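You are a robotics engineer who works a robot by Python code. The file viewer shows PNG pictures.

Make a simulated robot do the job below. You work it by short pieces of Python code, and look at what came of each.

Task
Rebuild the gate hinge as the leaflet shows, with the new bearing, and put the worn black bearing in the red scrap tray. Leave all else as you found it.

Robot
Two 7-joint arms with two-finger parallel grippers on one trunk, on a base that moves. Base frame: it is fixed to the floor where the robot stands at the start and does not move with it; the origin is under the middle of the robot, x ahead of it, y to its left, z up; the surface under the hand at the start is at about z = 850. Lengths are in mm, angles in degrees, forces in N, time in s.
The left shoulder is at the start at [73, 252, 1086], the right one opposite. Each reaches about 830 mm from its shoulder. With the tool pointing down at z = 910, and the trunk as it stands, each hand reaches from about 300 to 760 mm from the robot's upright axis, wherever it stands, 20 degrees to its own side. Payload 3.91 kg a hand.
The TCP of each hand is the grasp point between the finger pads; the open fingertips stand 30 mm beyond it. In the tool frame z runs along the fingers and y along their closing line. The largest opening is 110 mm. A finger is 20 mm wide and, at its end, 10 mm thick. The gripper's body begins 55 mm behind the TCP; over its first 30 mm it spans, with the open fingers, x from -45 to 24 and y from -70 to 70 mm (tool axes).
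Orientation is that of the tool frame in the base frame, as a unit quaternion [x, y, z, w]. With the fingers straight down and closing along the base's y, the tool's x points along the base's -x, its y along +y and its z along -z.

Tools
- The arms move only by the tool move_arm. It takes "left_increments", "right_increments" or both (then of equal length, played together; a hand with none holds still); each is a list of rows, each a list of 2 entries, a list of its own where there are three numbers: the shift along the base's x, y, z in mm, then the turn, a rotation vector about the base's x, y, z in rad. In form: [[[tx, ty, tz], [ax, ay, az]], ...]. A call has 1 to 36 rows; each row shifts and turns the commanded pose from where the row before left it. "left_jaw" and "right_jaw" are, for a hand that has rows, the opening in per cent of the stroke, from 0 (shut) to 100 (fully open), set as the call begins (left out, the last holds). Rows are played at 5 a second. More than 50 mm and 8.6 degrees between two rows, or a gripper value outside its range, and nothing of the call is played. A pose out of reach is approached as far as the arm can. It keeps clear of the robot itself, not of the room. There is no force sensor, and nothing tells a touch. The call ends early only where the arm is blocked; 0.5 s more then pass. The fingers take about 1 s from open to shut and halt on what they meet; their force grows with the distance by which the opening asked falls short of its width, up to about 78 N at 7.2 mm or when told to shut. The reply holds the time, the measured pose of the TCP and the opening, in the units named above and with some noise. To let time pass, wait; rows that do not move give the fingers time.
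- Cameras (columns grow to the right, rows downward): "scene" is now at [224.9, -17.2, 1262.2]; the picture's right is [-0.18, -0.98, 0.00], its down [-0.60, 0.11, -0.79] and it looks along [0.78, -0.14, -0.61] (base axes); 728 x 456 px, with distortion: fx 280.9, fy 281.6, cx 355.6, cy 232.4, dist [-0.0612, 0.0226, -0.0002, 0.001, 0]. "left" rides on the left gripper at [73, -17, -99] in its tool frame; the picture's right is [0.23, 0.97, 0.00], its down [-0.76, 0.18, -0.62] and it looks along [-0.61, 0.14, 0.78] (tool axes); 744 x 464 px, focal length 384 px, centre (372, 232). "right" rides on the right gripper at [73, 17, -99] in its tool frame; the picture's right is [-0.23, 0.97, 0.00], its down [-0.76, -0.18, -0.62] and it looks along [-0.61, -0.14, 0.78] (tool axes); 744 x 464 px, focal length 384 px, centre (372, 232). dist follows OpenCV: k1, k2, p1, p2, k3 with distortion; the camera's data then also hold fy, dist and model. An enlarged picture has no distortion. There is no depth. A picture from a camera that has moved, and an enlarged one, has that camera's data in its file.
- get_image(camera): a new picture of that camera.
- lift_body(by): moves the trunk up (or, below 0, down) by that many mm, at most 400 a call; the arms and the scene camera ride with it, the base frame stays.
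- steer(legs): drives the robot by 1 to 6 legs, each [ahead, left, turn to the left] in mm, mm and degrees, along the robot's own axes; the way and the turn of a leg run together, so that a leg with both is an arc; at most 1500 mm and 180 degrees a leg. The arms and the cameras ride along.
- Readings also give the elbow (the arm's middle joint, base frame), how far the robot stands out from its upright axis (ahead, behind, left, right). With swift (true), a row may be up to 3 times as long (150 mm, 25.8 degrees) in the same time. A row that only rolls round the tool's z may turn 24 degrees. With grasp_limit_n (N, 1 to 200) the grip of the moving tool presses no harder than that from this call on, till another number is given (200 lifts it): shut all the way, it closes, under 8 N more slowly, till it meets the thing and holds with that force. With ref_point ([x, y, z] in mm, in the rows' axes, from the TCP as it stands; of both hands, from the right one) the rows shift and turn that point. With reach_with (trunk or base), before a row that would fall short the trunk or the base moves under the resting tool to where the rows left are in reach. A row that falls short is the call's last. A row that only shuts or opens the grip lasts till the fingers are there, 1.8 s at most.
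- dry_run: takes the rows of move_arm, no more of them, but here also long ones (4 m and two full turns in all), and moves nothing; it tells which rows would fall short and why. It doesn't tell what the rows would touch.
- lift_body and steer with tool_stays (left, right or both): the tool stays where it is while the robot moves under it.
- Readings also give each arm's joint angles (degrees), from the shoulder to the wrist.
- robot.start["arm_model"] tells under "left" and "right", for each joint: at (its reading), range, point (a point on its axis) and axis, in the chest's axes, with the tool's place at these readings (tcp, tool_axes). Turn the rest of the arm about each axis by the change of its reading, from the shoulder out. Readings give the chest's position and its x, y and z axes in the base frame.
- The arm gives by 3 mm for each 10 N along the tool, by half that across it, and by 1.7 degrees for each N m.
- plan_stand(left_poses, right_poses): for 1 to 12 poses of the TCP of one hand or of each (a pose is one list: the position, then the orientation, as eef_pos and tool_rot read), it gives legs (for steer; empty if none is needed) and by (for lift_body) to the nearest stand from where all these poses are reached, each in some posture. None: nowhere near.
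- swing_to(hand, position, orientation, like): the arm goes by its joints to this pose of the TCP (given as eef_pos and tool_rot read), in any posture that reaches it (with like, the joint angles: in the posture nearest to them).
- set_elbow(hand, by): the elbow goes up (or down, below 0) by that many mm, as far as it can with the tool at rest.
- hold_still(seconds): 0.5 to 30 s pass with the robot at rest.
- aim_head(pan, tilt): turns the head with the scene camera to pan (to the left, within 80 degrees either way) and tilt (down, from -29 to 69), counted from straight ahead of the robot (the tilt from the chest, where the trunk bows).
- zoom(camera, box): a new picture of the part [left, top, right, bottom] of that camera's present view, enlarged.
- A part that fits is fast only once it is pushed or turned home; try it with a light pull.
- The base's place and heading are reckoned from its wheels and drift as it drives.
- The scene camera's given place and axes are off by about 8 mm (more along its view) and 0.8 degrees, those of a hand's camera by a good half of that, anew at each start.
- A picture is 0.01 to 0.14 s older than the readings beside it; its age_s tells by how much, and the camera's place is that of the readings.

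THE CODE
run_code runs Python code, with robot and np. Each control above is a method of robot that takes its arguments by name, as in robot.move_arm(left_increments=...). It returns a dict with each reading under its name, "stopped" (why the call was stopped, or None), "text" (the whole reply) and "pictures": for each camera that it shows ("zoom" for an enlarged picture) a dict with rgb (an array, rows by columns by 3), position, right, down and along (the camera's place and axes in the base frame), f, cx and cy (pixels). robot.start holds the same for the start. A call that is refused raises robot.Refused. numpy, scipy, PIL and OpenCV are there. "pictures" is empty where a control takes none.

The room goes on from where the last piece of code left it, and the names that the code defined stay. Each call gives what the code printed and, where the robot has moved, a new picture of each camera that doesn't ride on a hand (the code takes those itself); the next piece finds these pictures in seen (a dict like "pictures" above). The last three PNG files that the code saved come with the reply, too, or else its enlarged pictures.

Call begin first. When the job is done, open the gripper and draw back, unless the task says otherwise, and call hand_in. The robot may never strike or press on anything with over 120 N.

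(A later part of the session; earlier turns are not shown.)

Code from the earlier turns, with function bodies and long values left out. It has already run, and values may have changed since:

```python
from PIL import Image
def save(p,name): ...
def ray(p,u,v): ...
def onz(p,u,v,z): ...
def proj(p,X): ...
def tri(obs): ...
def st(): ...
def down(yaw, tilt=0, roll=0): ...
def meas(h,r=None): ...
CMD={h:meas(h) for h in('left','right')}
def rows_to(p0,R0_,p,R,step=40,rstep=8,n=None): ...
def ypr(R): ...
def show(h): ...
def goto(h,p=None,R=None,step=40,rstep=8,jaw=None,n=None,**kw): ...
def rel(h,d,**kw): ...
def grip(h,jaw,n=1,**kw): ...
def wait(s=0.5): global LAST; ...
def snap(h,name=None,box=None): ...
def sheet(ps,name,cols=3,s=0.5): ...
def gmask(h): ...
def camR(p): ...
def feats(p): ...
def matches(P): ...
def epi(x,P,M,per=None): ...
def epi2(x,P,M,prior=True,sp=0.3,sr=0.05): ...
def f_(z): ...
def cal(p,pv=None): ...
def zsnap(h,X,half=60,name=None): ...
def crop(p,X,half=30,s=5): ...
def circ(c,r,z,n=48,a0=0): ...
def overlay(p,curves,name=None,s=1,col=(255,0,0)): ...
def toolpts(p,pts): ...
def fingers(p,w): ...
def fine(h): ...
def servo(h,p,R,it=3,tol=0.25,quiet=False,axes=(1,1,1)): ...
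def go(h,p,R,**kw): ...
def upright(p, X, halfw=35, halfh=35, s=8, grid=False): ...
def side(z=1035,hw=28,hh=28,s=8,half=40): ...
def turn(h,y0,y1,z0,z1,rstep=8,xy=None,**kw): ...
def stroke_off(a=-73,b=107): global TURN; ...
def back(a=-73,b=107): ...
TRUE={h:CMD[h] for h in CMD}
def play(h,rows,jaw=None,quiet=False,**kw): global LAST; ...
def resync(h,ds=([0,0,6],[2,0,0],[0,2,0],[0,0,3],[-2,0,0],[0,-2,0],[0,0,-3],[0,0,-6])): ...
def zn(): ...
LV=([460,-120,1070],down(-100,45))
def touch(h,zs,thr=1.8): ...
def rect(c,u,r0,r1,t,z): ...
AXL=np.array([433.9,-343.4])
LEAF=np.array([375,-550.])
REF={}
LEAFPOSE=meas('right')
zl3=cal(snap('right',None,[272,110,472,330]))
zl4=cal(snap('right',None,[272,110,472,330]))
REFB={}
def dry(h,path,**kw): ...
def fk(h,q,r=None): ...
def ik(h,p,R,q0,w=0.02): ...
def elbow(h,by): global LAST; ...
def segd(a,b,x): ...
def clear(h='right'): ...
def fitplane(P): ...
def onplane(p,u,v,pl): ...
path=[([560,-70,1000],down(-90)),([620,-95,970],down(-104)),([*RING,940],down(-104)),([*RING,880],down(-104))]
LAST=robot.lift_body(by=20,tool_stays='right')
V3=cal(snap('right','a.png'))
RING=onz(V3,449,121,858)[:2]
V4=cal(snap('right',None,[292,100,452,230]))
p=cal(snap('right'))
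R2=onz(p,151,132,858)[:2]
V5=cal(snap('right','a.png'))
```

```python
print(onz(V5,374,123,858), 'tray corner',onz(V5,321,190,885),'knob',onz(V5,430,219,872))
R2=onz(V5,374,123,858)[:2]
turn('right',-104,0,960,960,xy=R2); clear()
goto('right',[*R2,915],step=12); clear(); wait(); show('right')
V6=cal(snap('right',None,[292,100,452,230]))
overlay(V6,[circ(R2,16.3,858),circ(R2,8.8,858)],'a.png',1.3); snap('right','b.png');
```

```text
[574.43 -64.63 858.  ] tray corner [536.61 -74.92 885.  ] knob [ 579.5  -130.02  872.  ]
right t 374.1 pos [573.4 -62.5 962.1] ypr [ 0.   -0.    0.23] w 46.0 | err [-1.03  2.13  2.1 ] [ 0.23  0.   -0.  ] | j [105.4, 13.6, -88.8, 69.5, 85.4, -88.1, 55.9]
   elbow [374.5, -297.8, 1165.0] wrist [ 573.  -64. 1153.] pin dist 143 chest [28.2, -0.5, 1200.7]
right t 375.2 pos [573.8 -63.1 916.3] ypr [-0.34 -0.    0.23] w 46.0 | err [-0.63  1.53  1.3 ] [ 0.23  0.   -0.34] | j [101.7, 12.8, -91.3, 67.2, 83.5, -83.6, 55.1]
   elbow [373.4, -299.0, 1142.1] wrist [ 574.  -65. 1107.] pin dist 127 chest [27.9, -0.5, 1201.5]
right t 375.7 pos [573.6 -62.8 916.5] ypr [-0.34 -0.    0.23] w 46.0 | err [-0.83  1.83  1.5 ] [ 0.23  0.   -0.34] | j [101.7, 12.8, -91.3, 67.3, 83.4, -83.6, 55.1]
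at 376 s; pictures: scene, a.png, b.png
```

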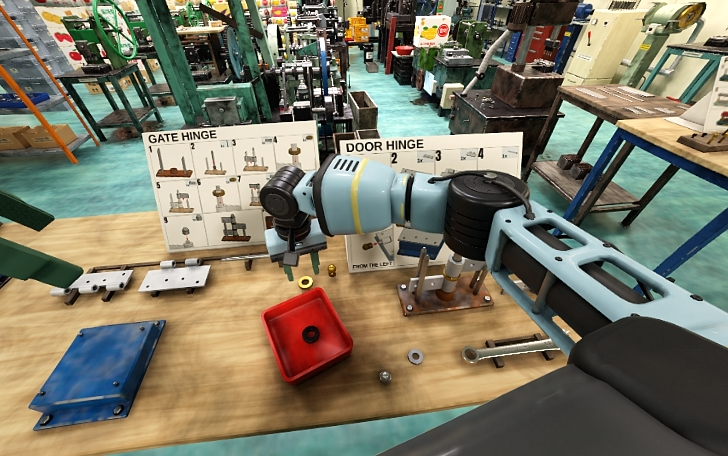

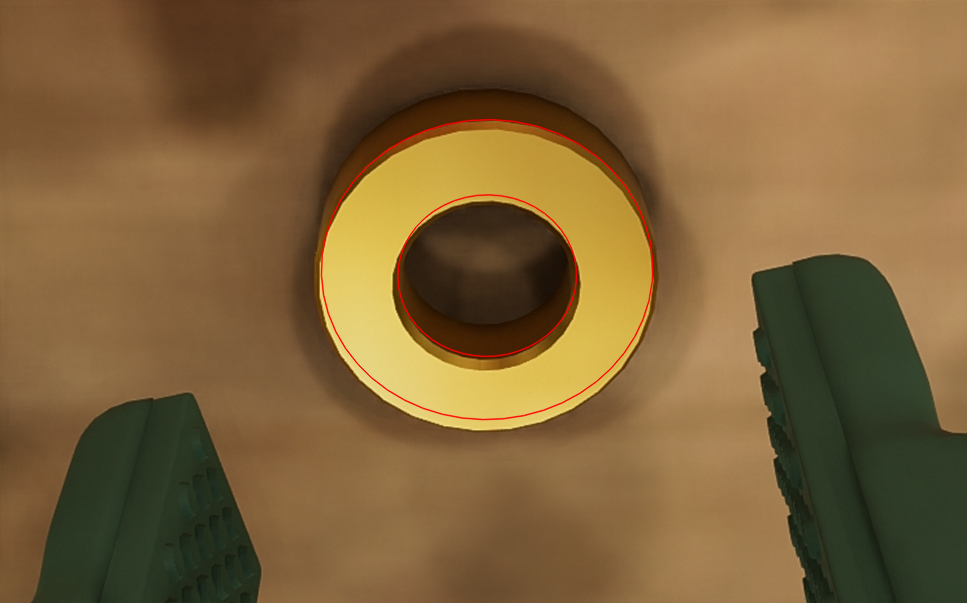

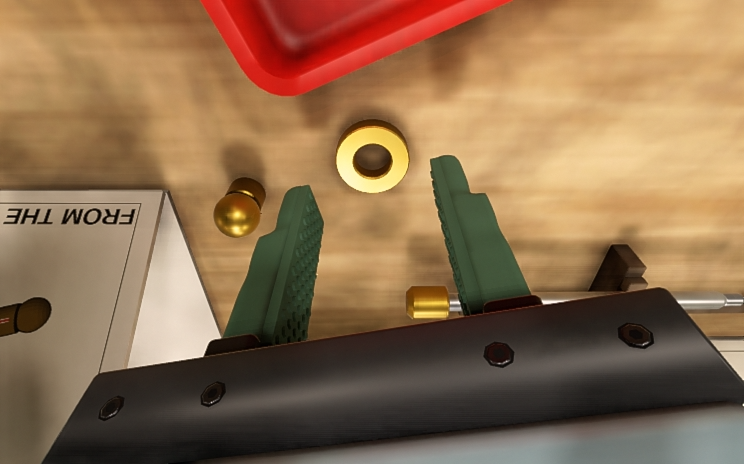

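```python
R3=np.array([576.0,-66.0])
goto('right',[*R3,890],step=8); clear()
touch('right',[884,881,879.5]); clear(); show('right')
V7=cal(snap('right',None,[292,130,452,260])); sheet([V7,REFB[1080][0]],'a.png',2,0.9)
```

```text
right t 376.9 pos [573.8 -64.4 892.7] ypr [-0.34 -0.    0.23] w 46.0 | err [-2.2  1.6  2.7] [ 0.23  0.   -0.34] | j [99.5, 12.4, -91.8, 65.7, 82.0, -81.7, 54.3]
   elbow [374.6, -295.3, 1130.1] wrist [ 574.  -66. 1083.] pin dist 119 chest [27.9, -0.4, 1201.5]
  cmd 884 meas [575.6 -64.8 885.5]
  cmd 881 meas [574.7 -66.3 883.3]
   elbow [372.1, -291.8, 1125.6] wrist [ 574.  -66. 1073.] pin dist 116 chest [27.8, -0.5, 1201.5]
right t 378.9 pos [574.7 -66.3 883.3] ypr [-0.34 -0.    0.23] w 46.0 | err [-1.3 -0.3  2.3] [ 0.23  0.   -0.34] | j [98.6, 12.1, -92.0, 64.9, 81.4, -81.0, 53.9]
at 379 s; pictures: scene, a.png
```

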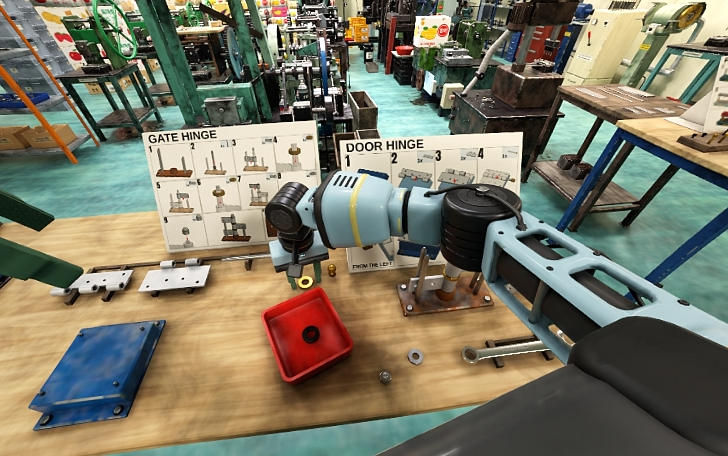

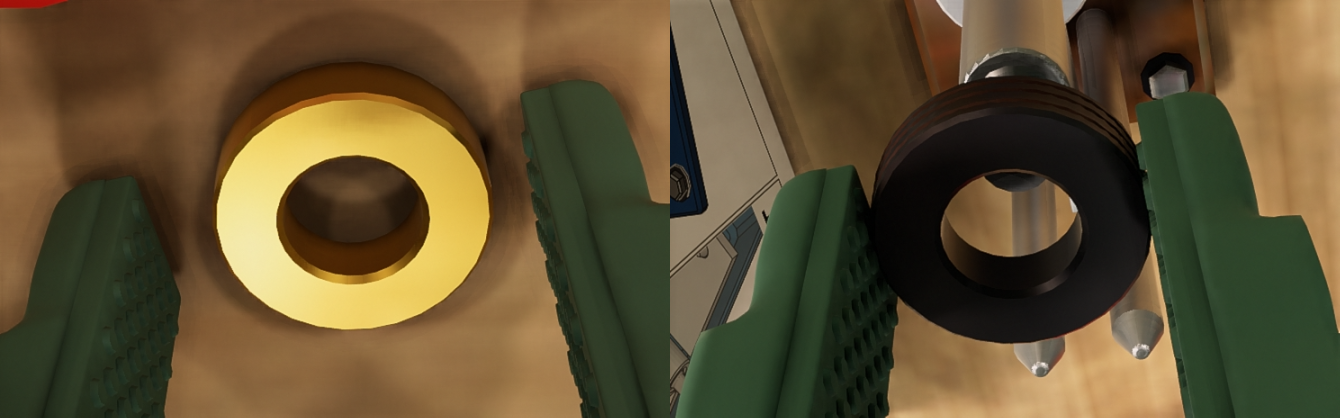

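```python
goto('right',[576.0,-65.3,878.8]); wait(); show('right')
V7=cal(snap('right',None,[292,130,452,260]))
grip('right',0,grasp_limit_n=25); wait(); show('right')
V8=cal(snap('right',None,[292,130,452,260]))
rel('right',[0,0,25],step=6); wait(); V9=cal(snap('right',None,[292,130,452,260])); show('right')
sheet([V7,V8,V9,REFB[1080][0]],'a.png',2,0.9)
```

```text
right t 379.4 pos [575.2 -63.9 880.6] ypr [-0.34 -0.    0.23] w 46.0 | err [-0.8  1.4  1.8] [ 0.23  0.   -0.34] | j [98.4, 11.8, -92.0, 64.5, 81.3, -80.8, 53.7]
right t 379.9 pos [575.1 -64.1 880.6] ypr [-0.34 -0.    0.23] w 46.0 | err [-0.9  1.2  1.8] [ 0.23  0.   -0.34] | j [98.4, 11.8, -92.0, 64.5, 81.3, -80.8, 53.8]
right t 381.3 pos [575.2 -64.2 880.7] ypr [-0.34 -0.    0.23] w 32.5 | err [-0.8  1.1  1.9] [ 0.23  0.   -0.34] | j [98.4, 11.9, -92.0, 64.5, 81.3, -80.8, 53.7]
right t 381.8 pos [575.2 -64.2 880.7] ypr [-0.34 -0.    0.23] w 32.5 | err [-0.8  1.1  1.9] [ 0.23  0.   -0.34] | j [98.4, 11.9, -92.0, 64.5, 81.3, -80.8, 53.7]
right t 383.2 pos [574.6 -65.  906.1] ypr [-0.34 -0.    0.23] w 32.5 | err [-1.4  0.3  2.3] [ 0.23  0.   -0.34] | j [100.3, 12.7, -90.6, 66.5, 82.1, -83.3, 54.6]
right t 383.7 pos [574.7 -64.9 905.9] ypr [-0.34 -0.    0.23] w 32.5 | err [-1.3  0.4  2.1] [ 0.23  0.   -0.34] | j [100.3, 12.6, -90.7, 66.5, 82.1, -83.3, 54.6]
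at 384 s; pictures: scene, a.png
```

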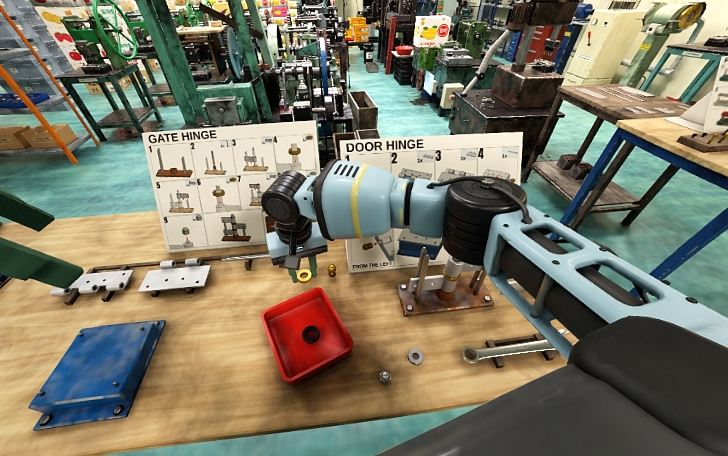

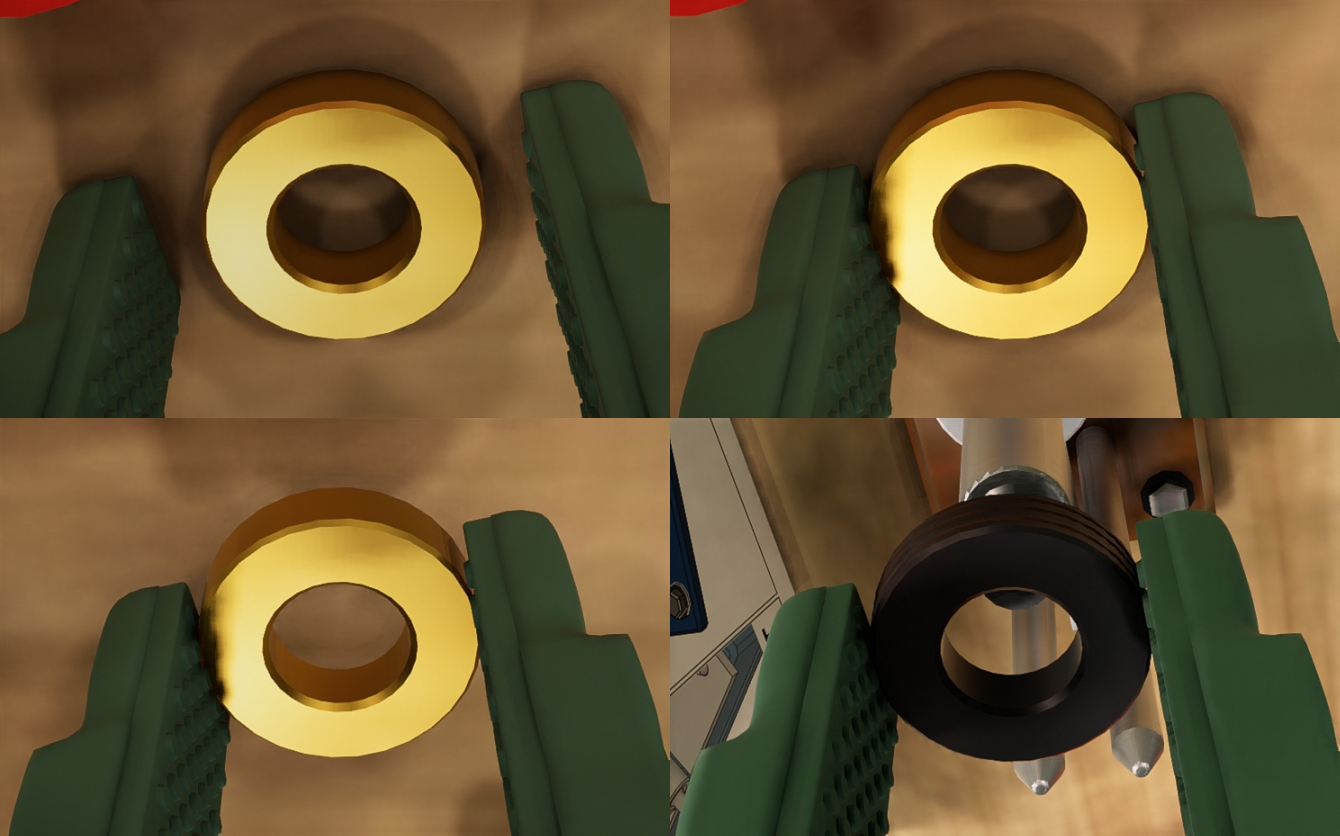

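```python
path=[([560,-66,1000],down(0)),([490,-130,1100],down(20)),([*AXL,1100],down(77))]
dry('right',path+[([*AXL,1005],down(77))])
for t in path:
    if not goto('right',*t,step=30): break
    clear()
wait(); CMD['left']=TRUE['left']=meas('left')
dry('left',[([460,0,1150],down(-100,45)),LV])
```

```text
every row is in reach
right t 385.1 pos [ 559.7  -64.3 1000.8] ypr [-0.34 -0.    0.23] w 32.5 | err [-0.3  1.7  0.8] [ 0.23 -0.   -0.34] | j [108.7, 15.9, -87.1, 75.1, 87.7, -91.7, 59.4]
   elbow [379.8, -314.1, 1184.2] wrist [ 559.  -66. 1190.] pin dist 156 chest [28.3, 0.4, 1198.2]
right t 386.7 pos [ 489.8 -129.3 1102.7] ypr [19.7   0.11 -0.02] w 32.5 | err [-0.2  0.7  2.7] [ 0.02 -0.11 -0.3 ] | j [116.2, 30.6, -81.0, 97.0, 96.4, -101.1, 47.5]
   elbow [347.4, -396.8, 1228.9] wrist [ 490. -129. 1292.] pin dist 209 chest [28.6, 0.5, 1200.4]
right t 388.9 pos [ 432.1 -344.7 1100.3] ypr [76.93  0.14  0.18] w 32.5 | err [-1.8 -1.3  0.3] [ 0.18  0.14 -0.07] | j [114.0, 65.7, -76.1, 111.9, 97.8, -105.0, -29.5]
   elbow [213.0, -543.0, 1207.6] wrist [ 433. -345. 1290.] pin dist 241 chest [29.1, 1.1, 1197.7]
every row is in reach
at 389 s; pictures: scene
```

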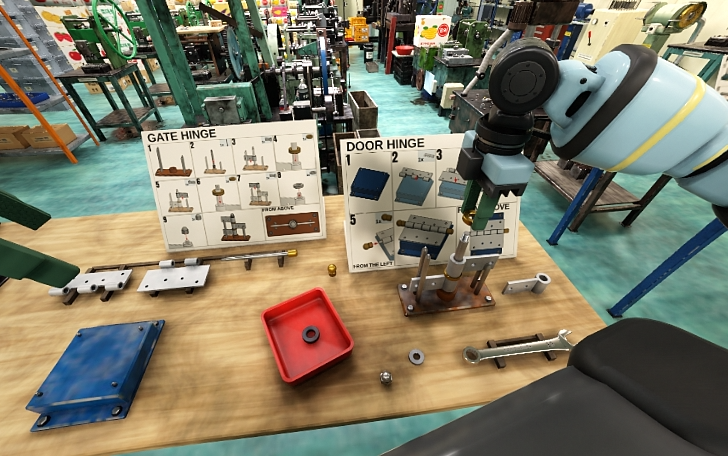

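```python
goto('left',[460,0,1150],down(-100,45)); goto('left',*LV); wait(); print(LAST['left_elbow'])
resync('right',([0,0,-4],[2,0,-2],[0,2,-2],[-2,0,-2],[0,-2,-2]))
goto('right',[*AXL,1080],down(77),step=3); wait(); show('right')
def both(z=1010):
    return cal(snap('right',None,[292,130,452,260])),side(z,40,50,5.5,65)
a,b=both(); sheet([a,REFB[1080][0]],'a.png',2,0.9); sheet([b,REFB[1080][1]],'b.png',2,1.3)
```

```text
left t 391.2 pos [ 458.4   -0.6 1152.2] ypr [-100.14   44.88    0.33] w 109.9 | err [-1.6 -0.6  2.2] [ 0.08 -0.25  0.09] | j [93.3, 21.7, -49.3, 98.9, 99.2, -85.7, -26.7]
left t 392.5 pos [ 460.9 -120.4 1073.4] ypr [-100.22   44.82    0.09] w 109.9 | err [ 0.9 -0.4  3.4] [ 0.17 -0.09 -0.16] | j [89.1, 6.9, -58.6, 89.1, 86.6, -76.3, -27.3]
[361.0, 265.6, 1081.3]
resync [-1.24 -0.22  0.9 ] [0.65 0.95 0.59] [ 0.1   0.05 -0.24] [0.03 0.04 0.  ]
right t 399.6 pos [ 433.6 -342.5 1081.3] ypr [76.76  0.07  0.09] w 32.5 | err [-0.3  0.9  1.3] [ 0.09  0.07 -0.24] | j [111.5, 65.8, -77.0, 112.6, 95.9, -102.6, -29.3]
right t 400.1 pos [ 433.6 -342.4 1081.4] ypr [76.76  0.07  0.09] w 32.5 | err [-0.3  1.   1.4] [ 0.09  0.07 -0.24] | j [111.5, 65.8, -77.0, 112.6, 95.9, -102.6, -29.3]
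at 400 s; pictures: scene, a.png, b.png
```

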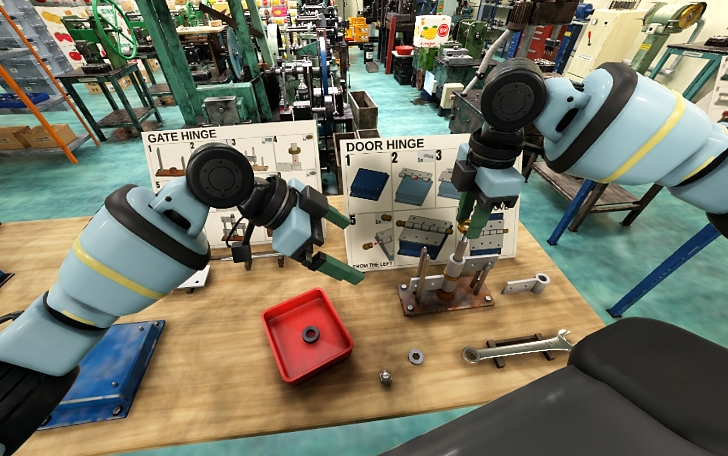

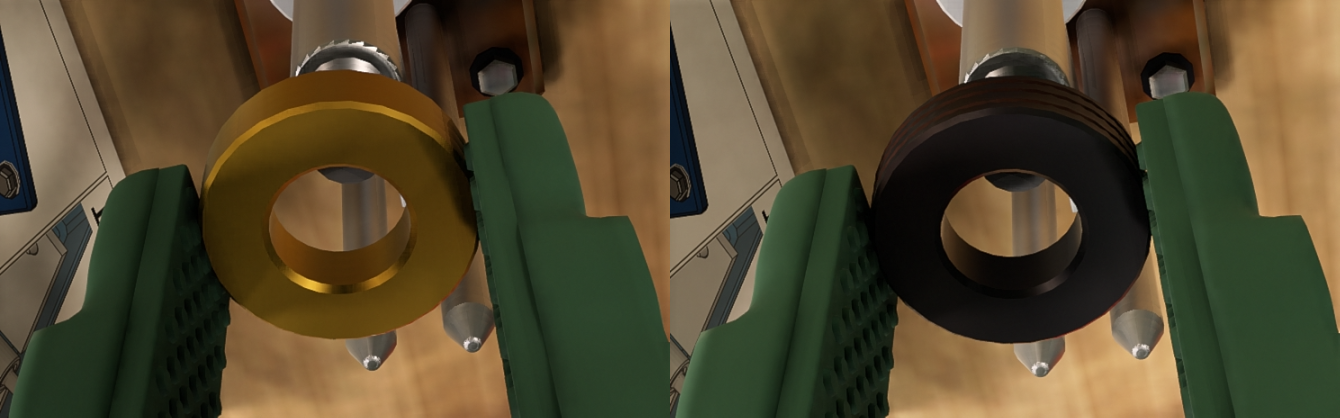

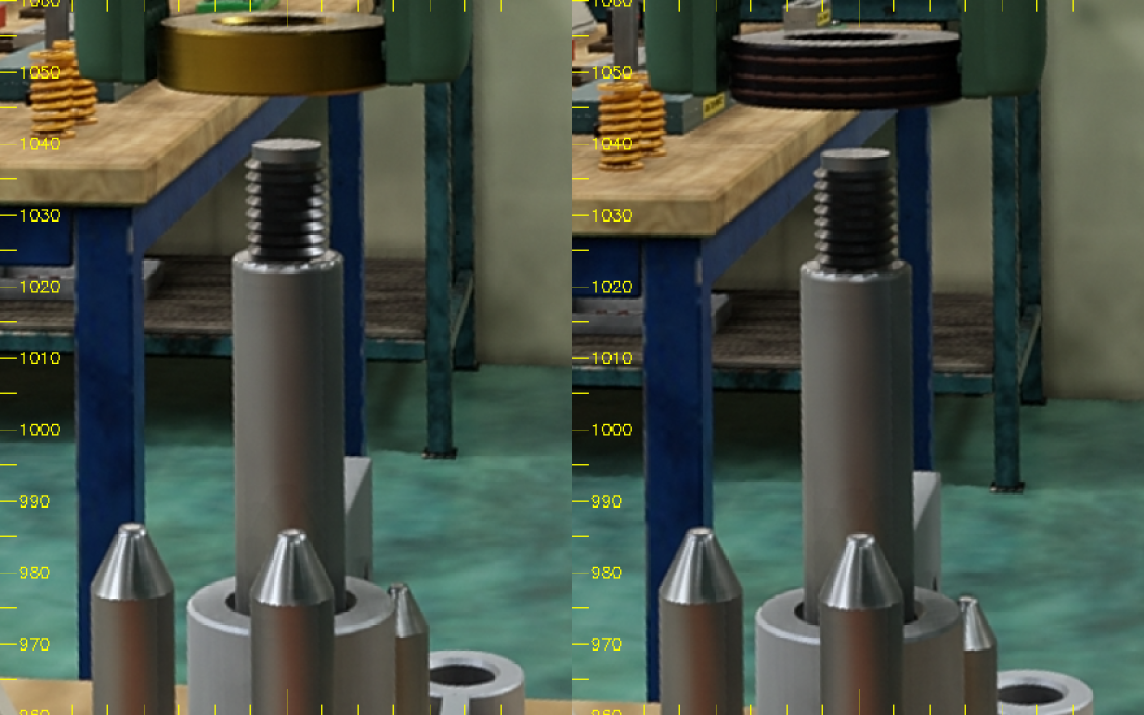

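```python
XB=np.array([432.8,-343.6])
goto('right',[*XB,1076],step=2); goto('right',[*XB,1061],step=2); wait(); show('right')
a,b=both(); 
overlay(a,[circ(XB,4.8,1040.5)],'a.png',1.3); Image.fromarray(side(1030,30,30,10)).save('b.png')
```

```text
right t 401.3 pos [ 432.8 -341.6 1076. ] ypr [76.76  0.07  0.09] w 32.5 | err [-0.  2. -0.] [ 0.09  0.07 -0.24] | j [111.1, 66.0, -77.1, 113.0, 95.6, -102.1, -29.1]
right t 403.4 pos [ 434.6 -342.2 1060.8] ypr [76.76  0.07  0.09] w 32.5 | err [ 1.8  1.4 -0.2] [ 0.09  0.07 -0.24] | j [109.3, 66.2, -77.7, 113.5, 94.1, -100.3, -29.2]
right t 403.9 pos [ 434.6 -342.2 1060.6] ypr [76.76  0.07  0.09] w 32.5 | err [ 1.8  1.4 -0.4] [ 0.09  0.07 -0.24] | j [109.3, 66.2, -77.7, 113.5, 94.1, -100.3, -29.2]
at 404 s; pictures: scene, a.png, b.png
```

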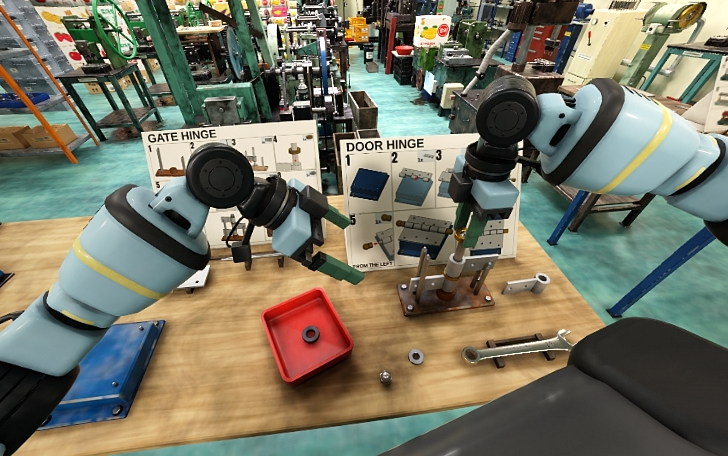

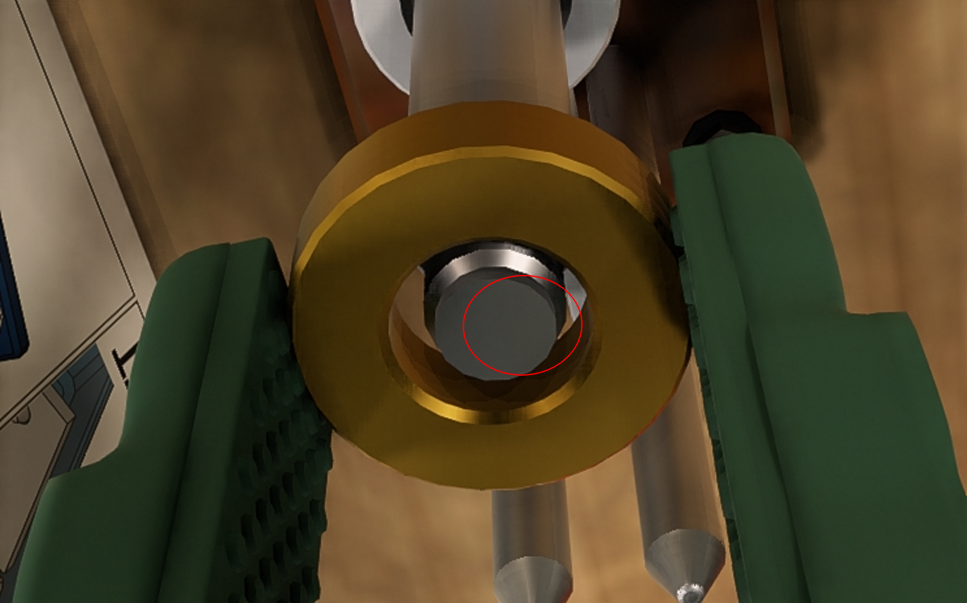

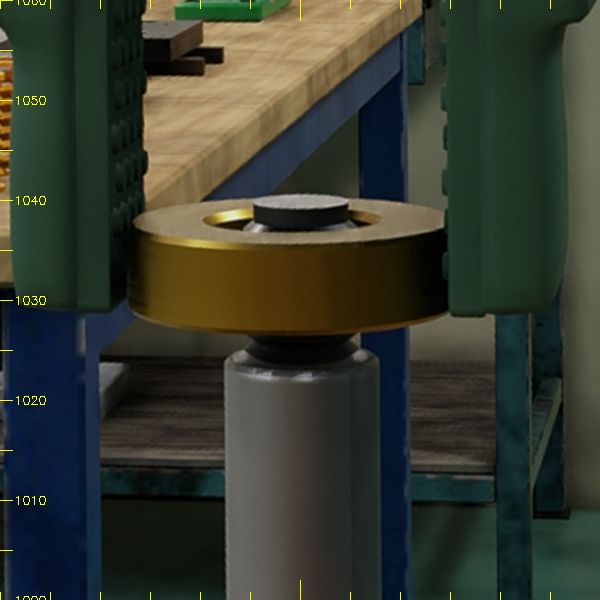

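```python
XB=np.array([432.7,-344.8])
goto('right',[*XB,1059],step=2); wait(); show('right')
a0=cal(snap('right',None,[292,130,452,260]))
hit=touch('right',[1056,1053,1050,1046],thr=2.5)
a,b=both(); sheet([a0,a],'a.png',2,0.9); Image.fromarray(side(1020,30,30,10)).save('b.png')
```

```text
right t 404.5 pos [ 432.5 -345.  1059.4] ypr [76.76  0.07  0.09] w 32.5 | err [-0.2 -0.2  0.4] [ 0.09  0.07 -0.24] | j [110.9, 66.7, -80.0, 113.7, 94.4, -99.3, -29.5]
right t 405.0 pos [ 432.5 -345.  1059.5] ypr [76.76  0.07  0.09] w 32.5 | err [-0.2 -0.2  0.5] [ 0.09  0.07 -0.24] | j [110.9, 66.7, -79.9, 113.7, 94.4, -99.3, -29.5]
  cmd 1056 meas [ 431.6 -344.5 1057.4]
  cmd 1053 meas [ 432.5 -345.1 1052.7]
  cmd 1050 meas [ 433.2 -344.9 1050.8]
  cmd 1046 meas [ 432.9 -345.  1045.3]
at 409 s; pictures: scene, a.png, b.png
```

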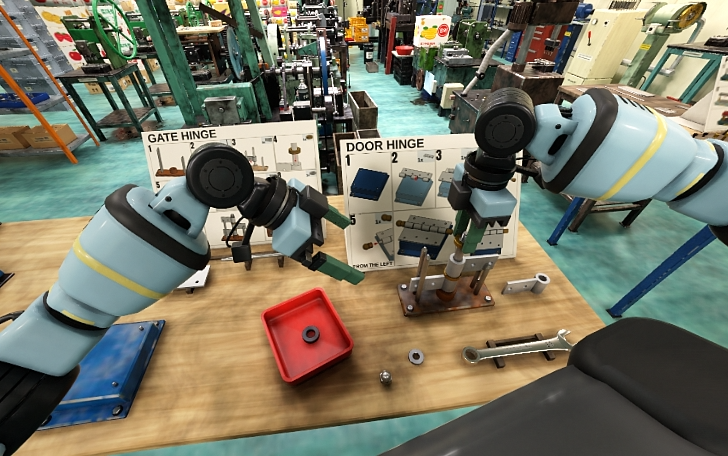

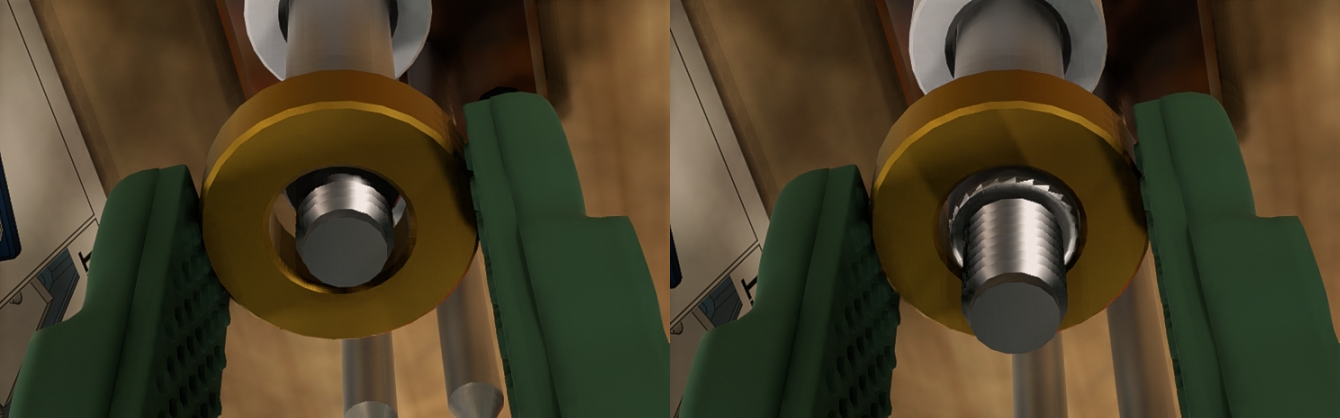

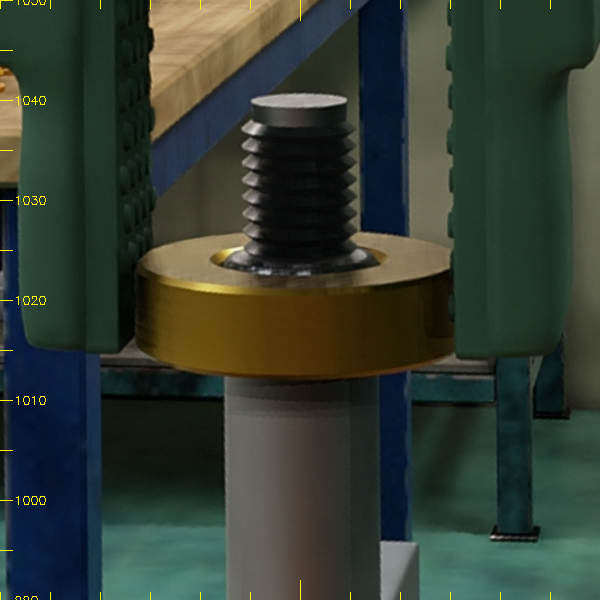

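```python
for z in(1035,1024,1013):
    goto('right',[*XB,z],step=2.5)
    if meas('right')[0][2]-z>3: print('resistance'); break
else:
    touch('right',[1009,1007,1005.5,1004,1002.5],thr=1.8)
    b0=side(1000,40,50,5.5,65)
    goto('right',[*XB,meas('right')[0][2]],quiet=True)
    grip('right',46); wait(); b1=side(1000,40,50,5.5,65)
    goto('right',[*XB,1095],step=10); wait(); b2=side(1000,40,50,5.5,65)
    sheet([b0,b1,b2],'a.png',3,1); snap('scene','b.png',[395,220,515,325])
```

```text
right t 410.5 pos [ 432.1 -342.9 1036.1] ypr [76.76  0.07  0.09] w 32.5 | err [-0.6  1.9  1.1] [ 0.09  0.07 -0.24] | j [108.1, 67.2, -80.9, 114.4, 92.0, -96.5, -29.6]
right t 411.8 pos [ 433.8 -342.8 1025.8] ypr [76.93  0.07  0.09] w 32.5 | err [1.1 2.  1.8] [ 0.09  0.07 -0.07] | j [107.0, 67.3, -81.3, 114.5, 91.1, -95.4, -29.7]
right t 413.2 pos [ 433.2 -343.7 1011.9] ypr [76.93 -0.02  0.16] w 32.5 | err [ 0.5  1.1 -1.1] [ 0.02  0.16 -0.07] | j [105.5, 67.4, -81.8, 114.6, 89.8, -93.9, -29.8]
  cmd 1009 meas [ 433.7 -343.1 1009.4]
  cmd 1007 meas [ 434.  -343.6 1007.6]
  cmd 1005.5 meas [ 433.4 -343.1 1007.5]
right t 417.3 pos [ 433.3 -344.1 1007.5] ypr [77.34  0.16  0.02] w 50.5 | err [0.6 0.7 0. ] [ 0.16 -0.02  0.34] | j [104.9, 67.4, -81.9, 114.6, 89.3, -93.4, -30.3]
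right t 420.0 pos [ 432.1 -343.9 1095.2] ypr [77.34  0.16  0.02] w 50.5 | err [-0.6  0.9  0.2] [ 0.16 -0.02  0.34] | j [112.8, 65.6, -76.9, 112.1, 97.1, -103.8, -29.8]
at 421 s; pictures: scene, a.png, b.png
```

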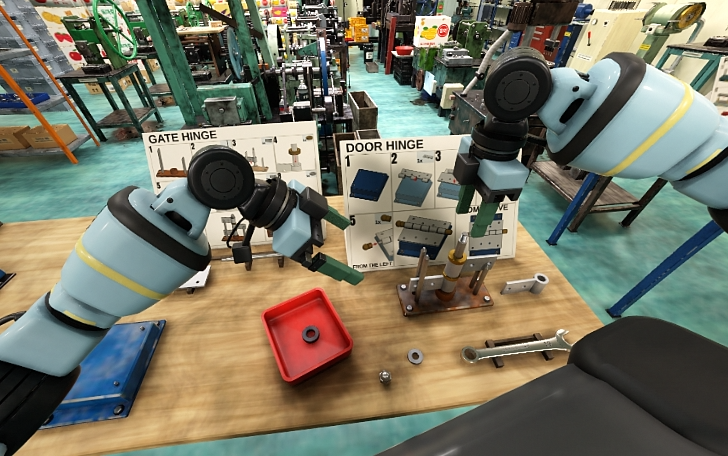

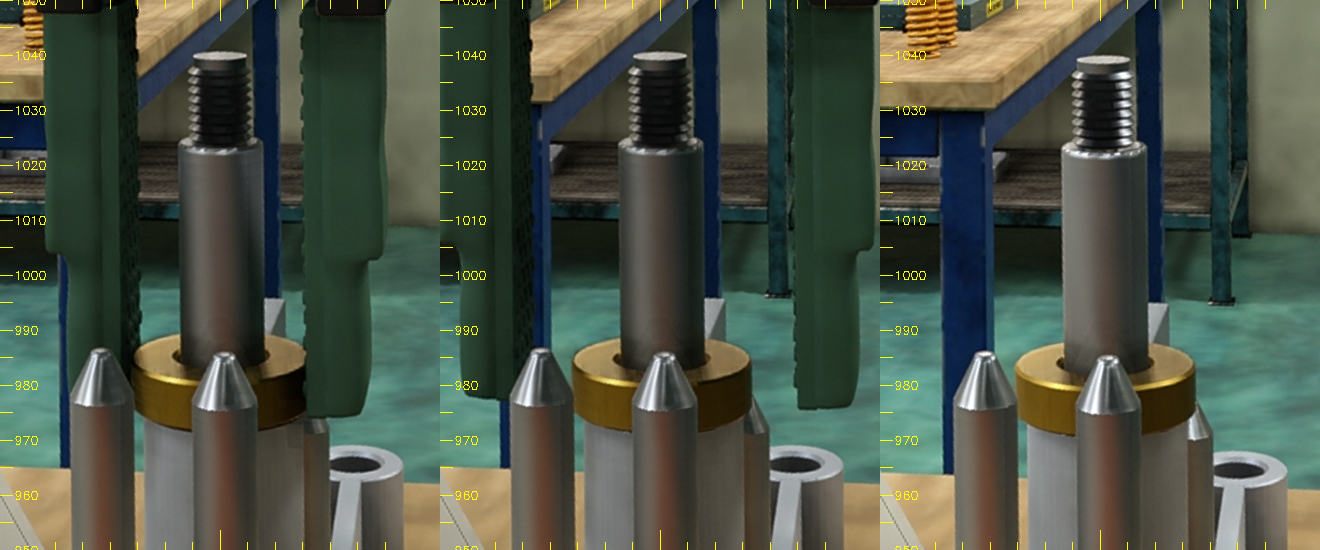

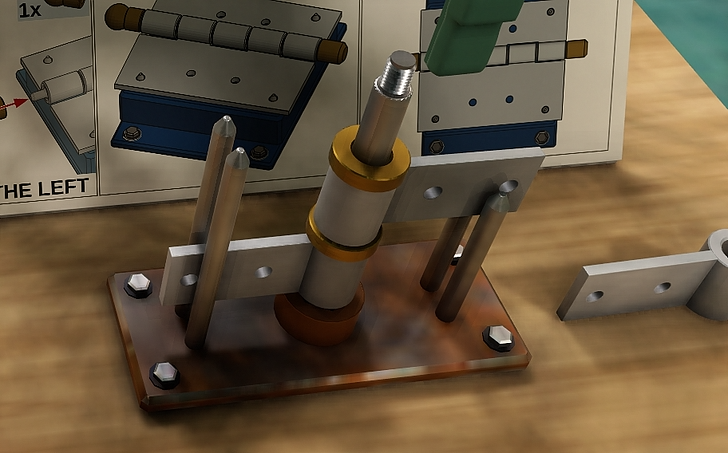

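```python
dry('right',[([*LEAF,1095],down(77)),([*LEAF,888],down(77))])
goto('right',[*LEAF,1095],down(77),jaw=42); clear(); goto('right',[*LEAF,950],step=25); wait(); clear(); show('right')
p=cal(snap('right')); u77=np.array([np.cos(np.radians(77.5)),np.sin(np.radians(77.5))]); LC=LEAFPOSE[0][:2]
overlay(p,[circ(LC,14.5,890),rect(LC,u77,14,85,3,890)],'a.png',1.5);
```

```text
every row is in reach
right t 422.6 pos [ 375.4 -549.1 1095.7] ypr [77.09 -0.14 -0.18] w 45.7 | err [0.4 0.9 0.7] [-0.18 -0.14  0.09] | j [108.2, 89.2, -72.1, 101.5, 93.1, -105.3, -64.5]
   elbow [81.6, -583.1, 1203.8] wrist [ 375. -548. 1285.] pin dist 325 chest [27.3, 0.5, 1200.9]
right t 424.3 pos [ 375.8 -548.5  952.5] ypr [77.09 -0.14 -0.18] w 45.7 | err [0.8 1.5 2.5] [-0.18 -0.14  0.09] | j [93.0, 90.5, -81.8, 102.7, 88.0, -81.0, -64.8]
   elbow [71.4, -586.0, 1190.8] wrist [ 375. -549. 1141.] pin dist 237 chest [27.4, 0.6, 1200.9]
right t 424.8 pos [ 375.4 -548.3  952.5] ypr [77.25 -0.16 -0.02] w 45.7 | err [0.4 1.7 2.5] [-0.16  0.02  0.25] | j [93.0, 90.6, -81.8, 102.8, 88.0, -81.0, -64.8]
at 425 s; pictures: scene, a.png
```

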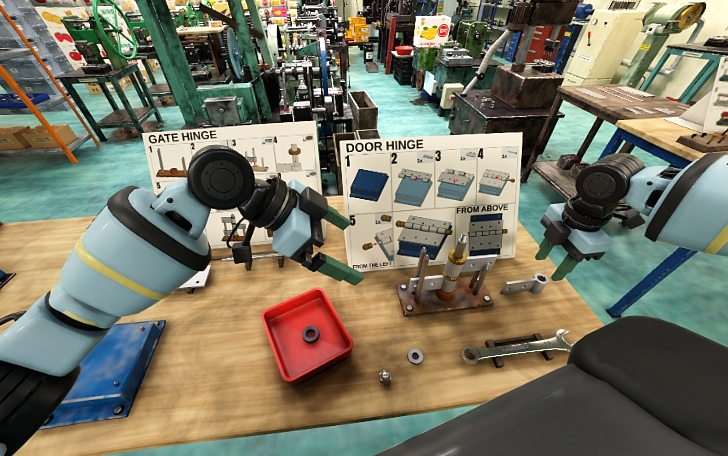

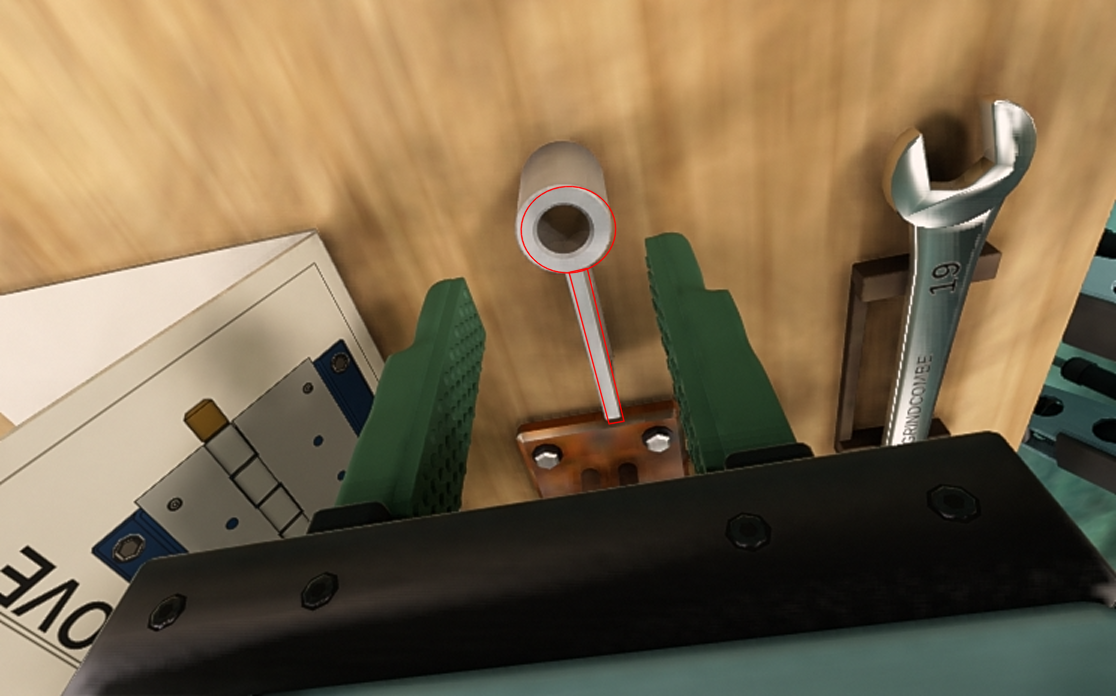

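```python
LC=np.array([374.5,-550.8])
goto('right',[*LC,905],step=10,quiet=True); goto('right',[*LC,889.5],step=4); wait(); show('right')
a=cal(snap('right',None,[272,110,472,330])); sheet([a,zl4],'a.png',2,0.9)
```

```text
right t 427.2 pos [ 373.5 -548.7  891.4] ypr [77.25 -0.16 -0.02] w 45.7 | err [-1.   2.1  1.9] [-0.16  0.02  0.25] | j [86.8, 88.3, -85.5, 100.3, 85.6, -71.3, -64.4]
right t 427.7 pos [ 373.5 -548.7  891.5] ypr [77.25 -0.16 -0.02] w 45.7 | err [-1.   2.1  2. ] [-0.16  0.02  0.25] | j [86.8, 88.3, -85.5, 100.3, 85.6, -71.4, -64.4]
at 428 s; pictures: scene, a.png
```

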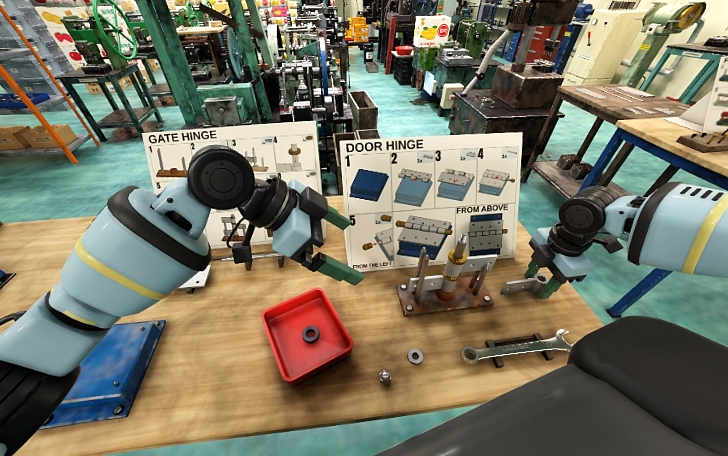

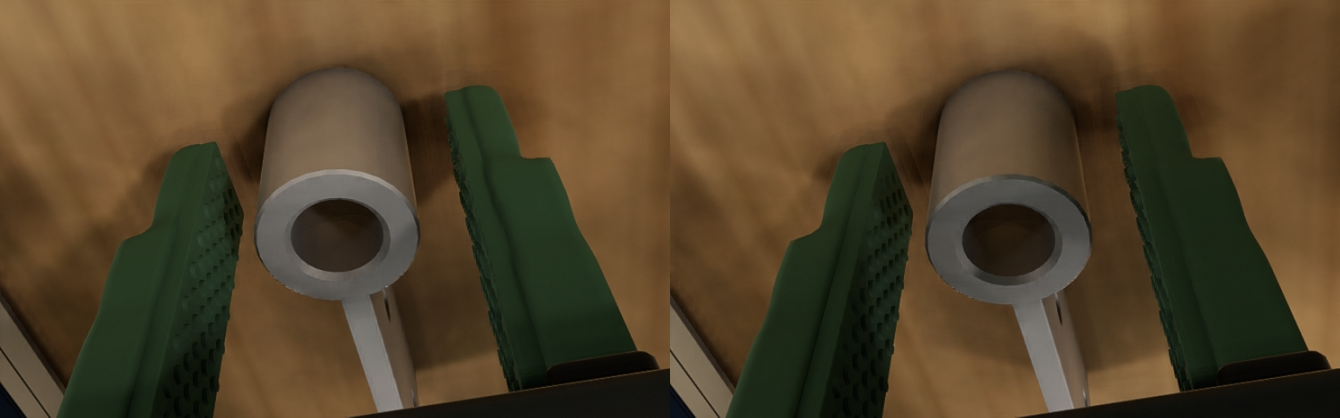

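```python
goto('right',[374.8,-551.2,888.3]); grip('right',0,grasp_limit_n=60); wait(); show('right')
rel('right',[0,0,20],step=5); wait()
a=cal(snap('right',None,[272,110,472,330])); sheet([a,zl3],'c.png',2,0.9)
goto('right',[*LC,1103],step=25); XL=np.array([433.0,-344.4])
goto('right',[*XL,1103],step=25); goto('right',[*XL,1095],step=3); wait(); show('right')
a=cal(snap('right',None,[272,60,472,280])); b=side(1030,40,50,5.5,65)
sheet([a,REF[1096][0]],'a.png',2,0.9); sheet([b,REF[1096][1]],'b.png',2,1.3)
```

```text
right t 428.1 pos [ 375.8 -550.   890.1] ypr [77.25 -0.16 -0.02] w 45.7 | err [1.  1.2 1.8] [-0.16  0.02  0.25] | j [86.7, 88.1, -85.5, 100.0, 85.6, -71.3, -64.5]
right t 429.2 pos [ 375.4 -550.7  888.5] ypr [77.25 -0.16 -0.02] w 28.3 | err [0.6 0.5 0.2] [-0.16  0.02  0.25] | j [86.6, 88.1, -85.4, 99.8, 85.7, -71.3, -64.7]
right t 429.7 pos [ 375.4 -550.7  888.5] ypr [77.25 -0.16 -0.02] w 28.2 | err [0.6 0.5 0.2] [-0.16  0.02  0.25] | j [86.6, 88.1, -85.4, 99.9, 85.7, -71.3, -64.7]
right t 431.0 pos [ 374.4 -550.4  908.6] ypr [77.25 -0.23 -0.11] w 28.2 | err [-0.4  0.8  0.3] [-0.25 -0.05  0.25] | j [87.8, 89.2, -83.5, 101.4, 86.2, -74.4, -64.5]
right t 433.6 pos [ 373.9 -550.3 1104.1] ypr [77.25 -0.23 -0.11] w 28.2 | err [-0.6  0.5  1.1] [-0.25 -0.05  0.25] | j [100.5, 88.9, -62.7, 101.1, 93.1, -107.2, -64.6]
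right t 435.8 pos [ 431.8 -341.5 1105.1] ypr [77.25 -0.23 -0.11] w 28.2 | err [-1.2  2.9  2.1] [-0.25 -0.05  0.25] | j [105.6, 63.9, -66.8, 111.6, 95.2, -108.7, -29.0]
right t 436.8 pos [ 433.6 -342.7 1096. ] ypr [77.25 -0.23 -0.11] w 28.2 | err [0.6 1.7 1. ] [-0.25 -0.05  0.25] | j [104.6, 64.3, -67.0, 112.0, 94.5, -107.7, -29.2]
right t 437.3 pos [ 432.8 -344.  1095.8] ypr [77.25 -0.23 -0.11] w 28.2 | err [-0.2  0.4  0.8] [-0.25 -0.05  0.25] | j [104.6, 64.3, -67.0, 112.2, 94.6, -107.7, -29.1]
at 437 s; pictures: scene, c.png, a.png, b.png
```

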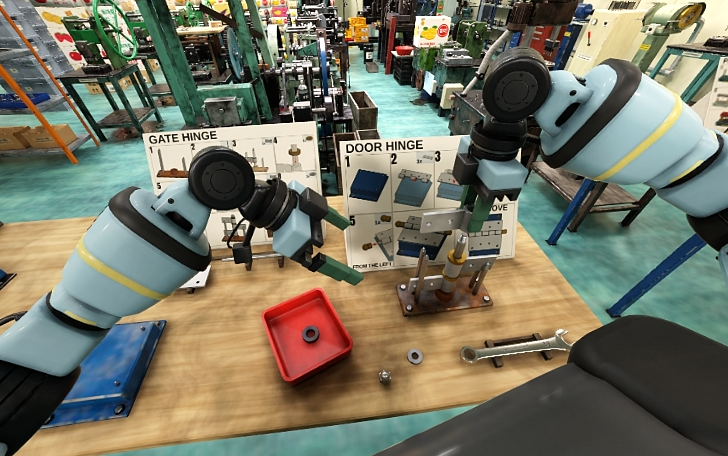

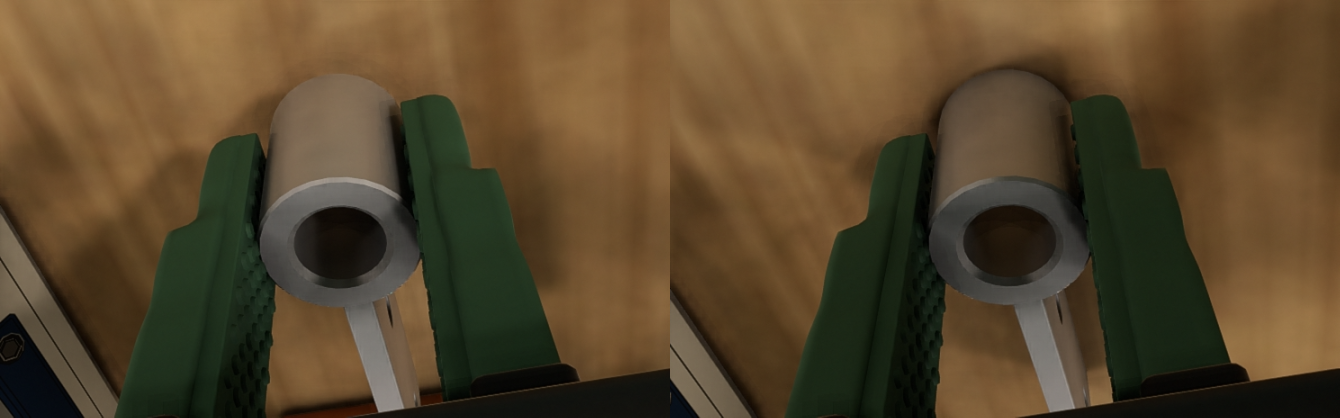

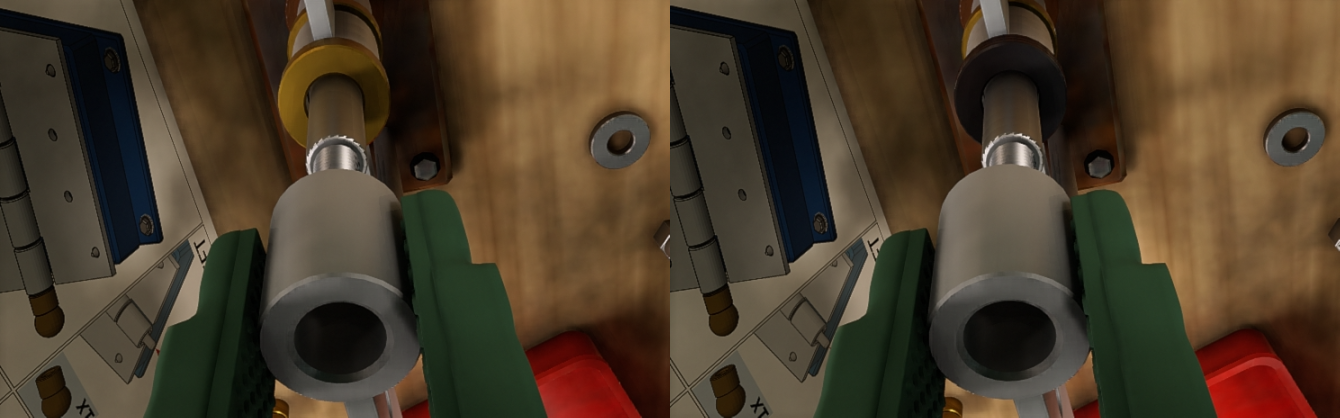

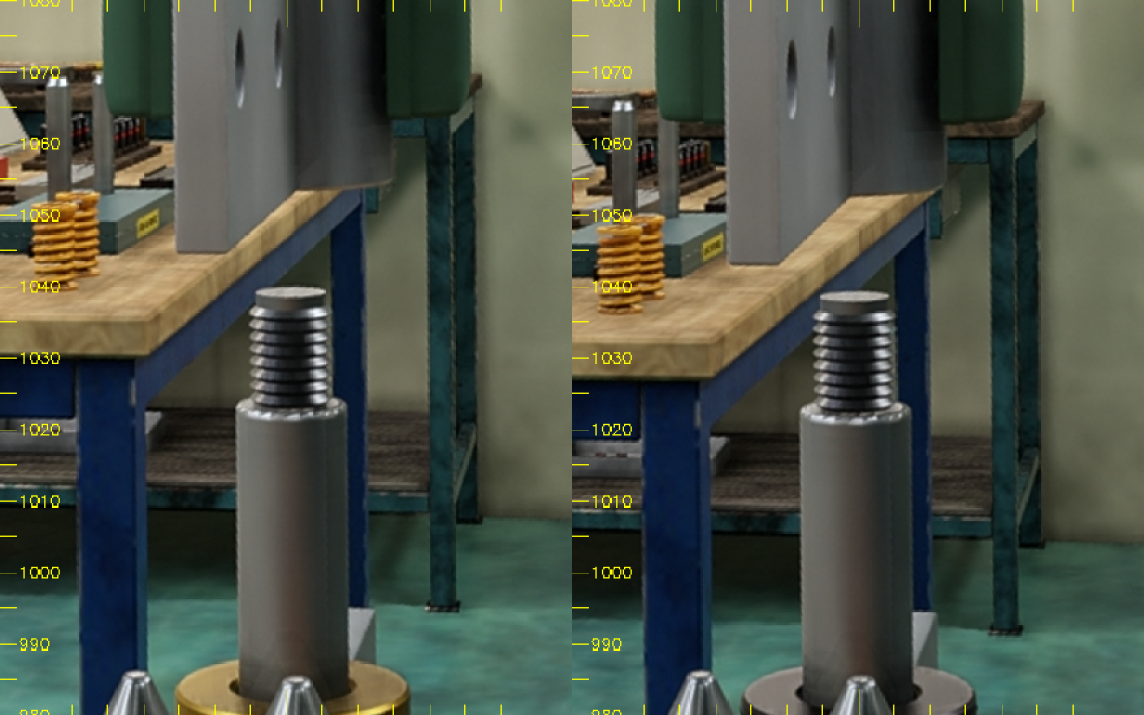

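```python
XL=np.array([433.0,-344.8])
goto('right',[*XL,1084],step=2.5); goto('right',[*XL,1070],step=2); wait(); show('right')
a=cal(snap('right',None,[272,60,472,280])); b=side(1030,40,50,5.5,65)
hit=False
if meas('right')[0][2]<1073:
    hit=touch('right',[1067,1064,1061,1057,1050],thr=3)
a2=cal(snap('right',None,[272,60,472,280])); b2=side(1010,40,50,5.5,65)
sheet([a,a2],'a.png',2,0.9); sheet([b,b2],'b.png',2,1.3); print(hit)
```

```text
right t 438.6 pos [ 433.9 -343.8 1085.1] ypr [77.25 -0.23 -0.11] w 28.2 | err [0.9 1.  1.1] [-0.25 -0.05  0.25] | j [104.4, 64.9, -69.2, 112.5, 93.7, -105.6, -29.5]
right t 440.4 pos [ 434.1 -342.6 1069.6] ypr [77.25 -0.23 -0.11] w 28.2 | err [ 1.1  2.2 -0.4] [-0.25 -0.05  0.25] | j [102.7, 65.3, -69.7, 113.2, 92.5, -103.9, -29.6]
right t 440.9 pos [ 434.1 -342.6 1069.5] ypr [77.25 -0.23 -0.11] w 28.2 | err [ 1.1  2.2 -0.5] [-0.25 -0.05  0.25] | j [102.7, 65.3, -69.7, 113.2, 92.5, -103.9, -29.6]
  cmd 1067 meas [ 432.9 -342.1 1068.5]
  cmd 1064 meas [ 431.  -343.7 1065.4]
  cmd 1061 meas [ 432.3 -343.3 1062.1]
  cmd 1057 meas [ 433.8 -343.8 1056.5]
  cmd 1050 meas [ 433.9 -344.4 1050.4]
False
at 446 s; pictures: scene, a.png, b.png
```

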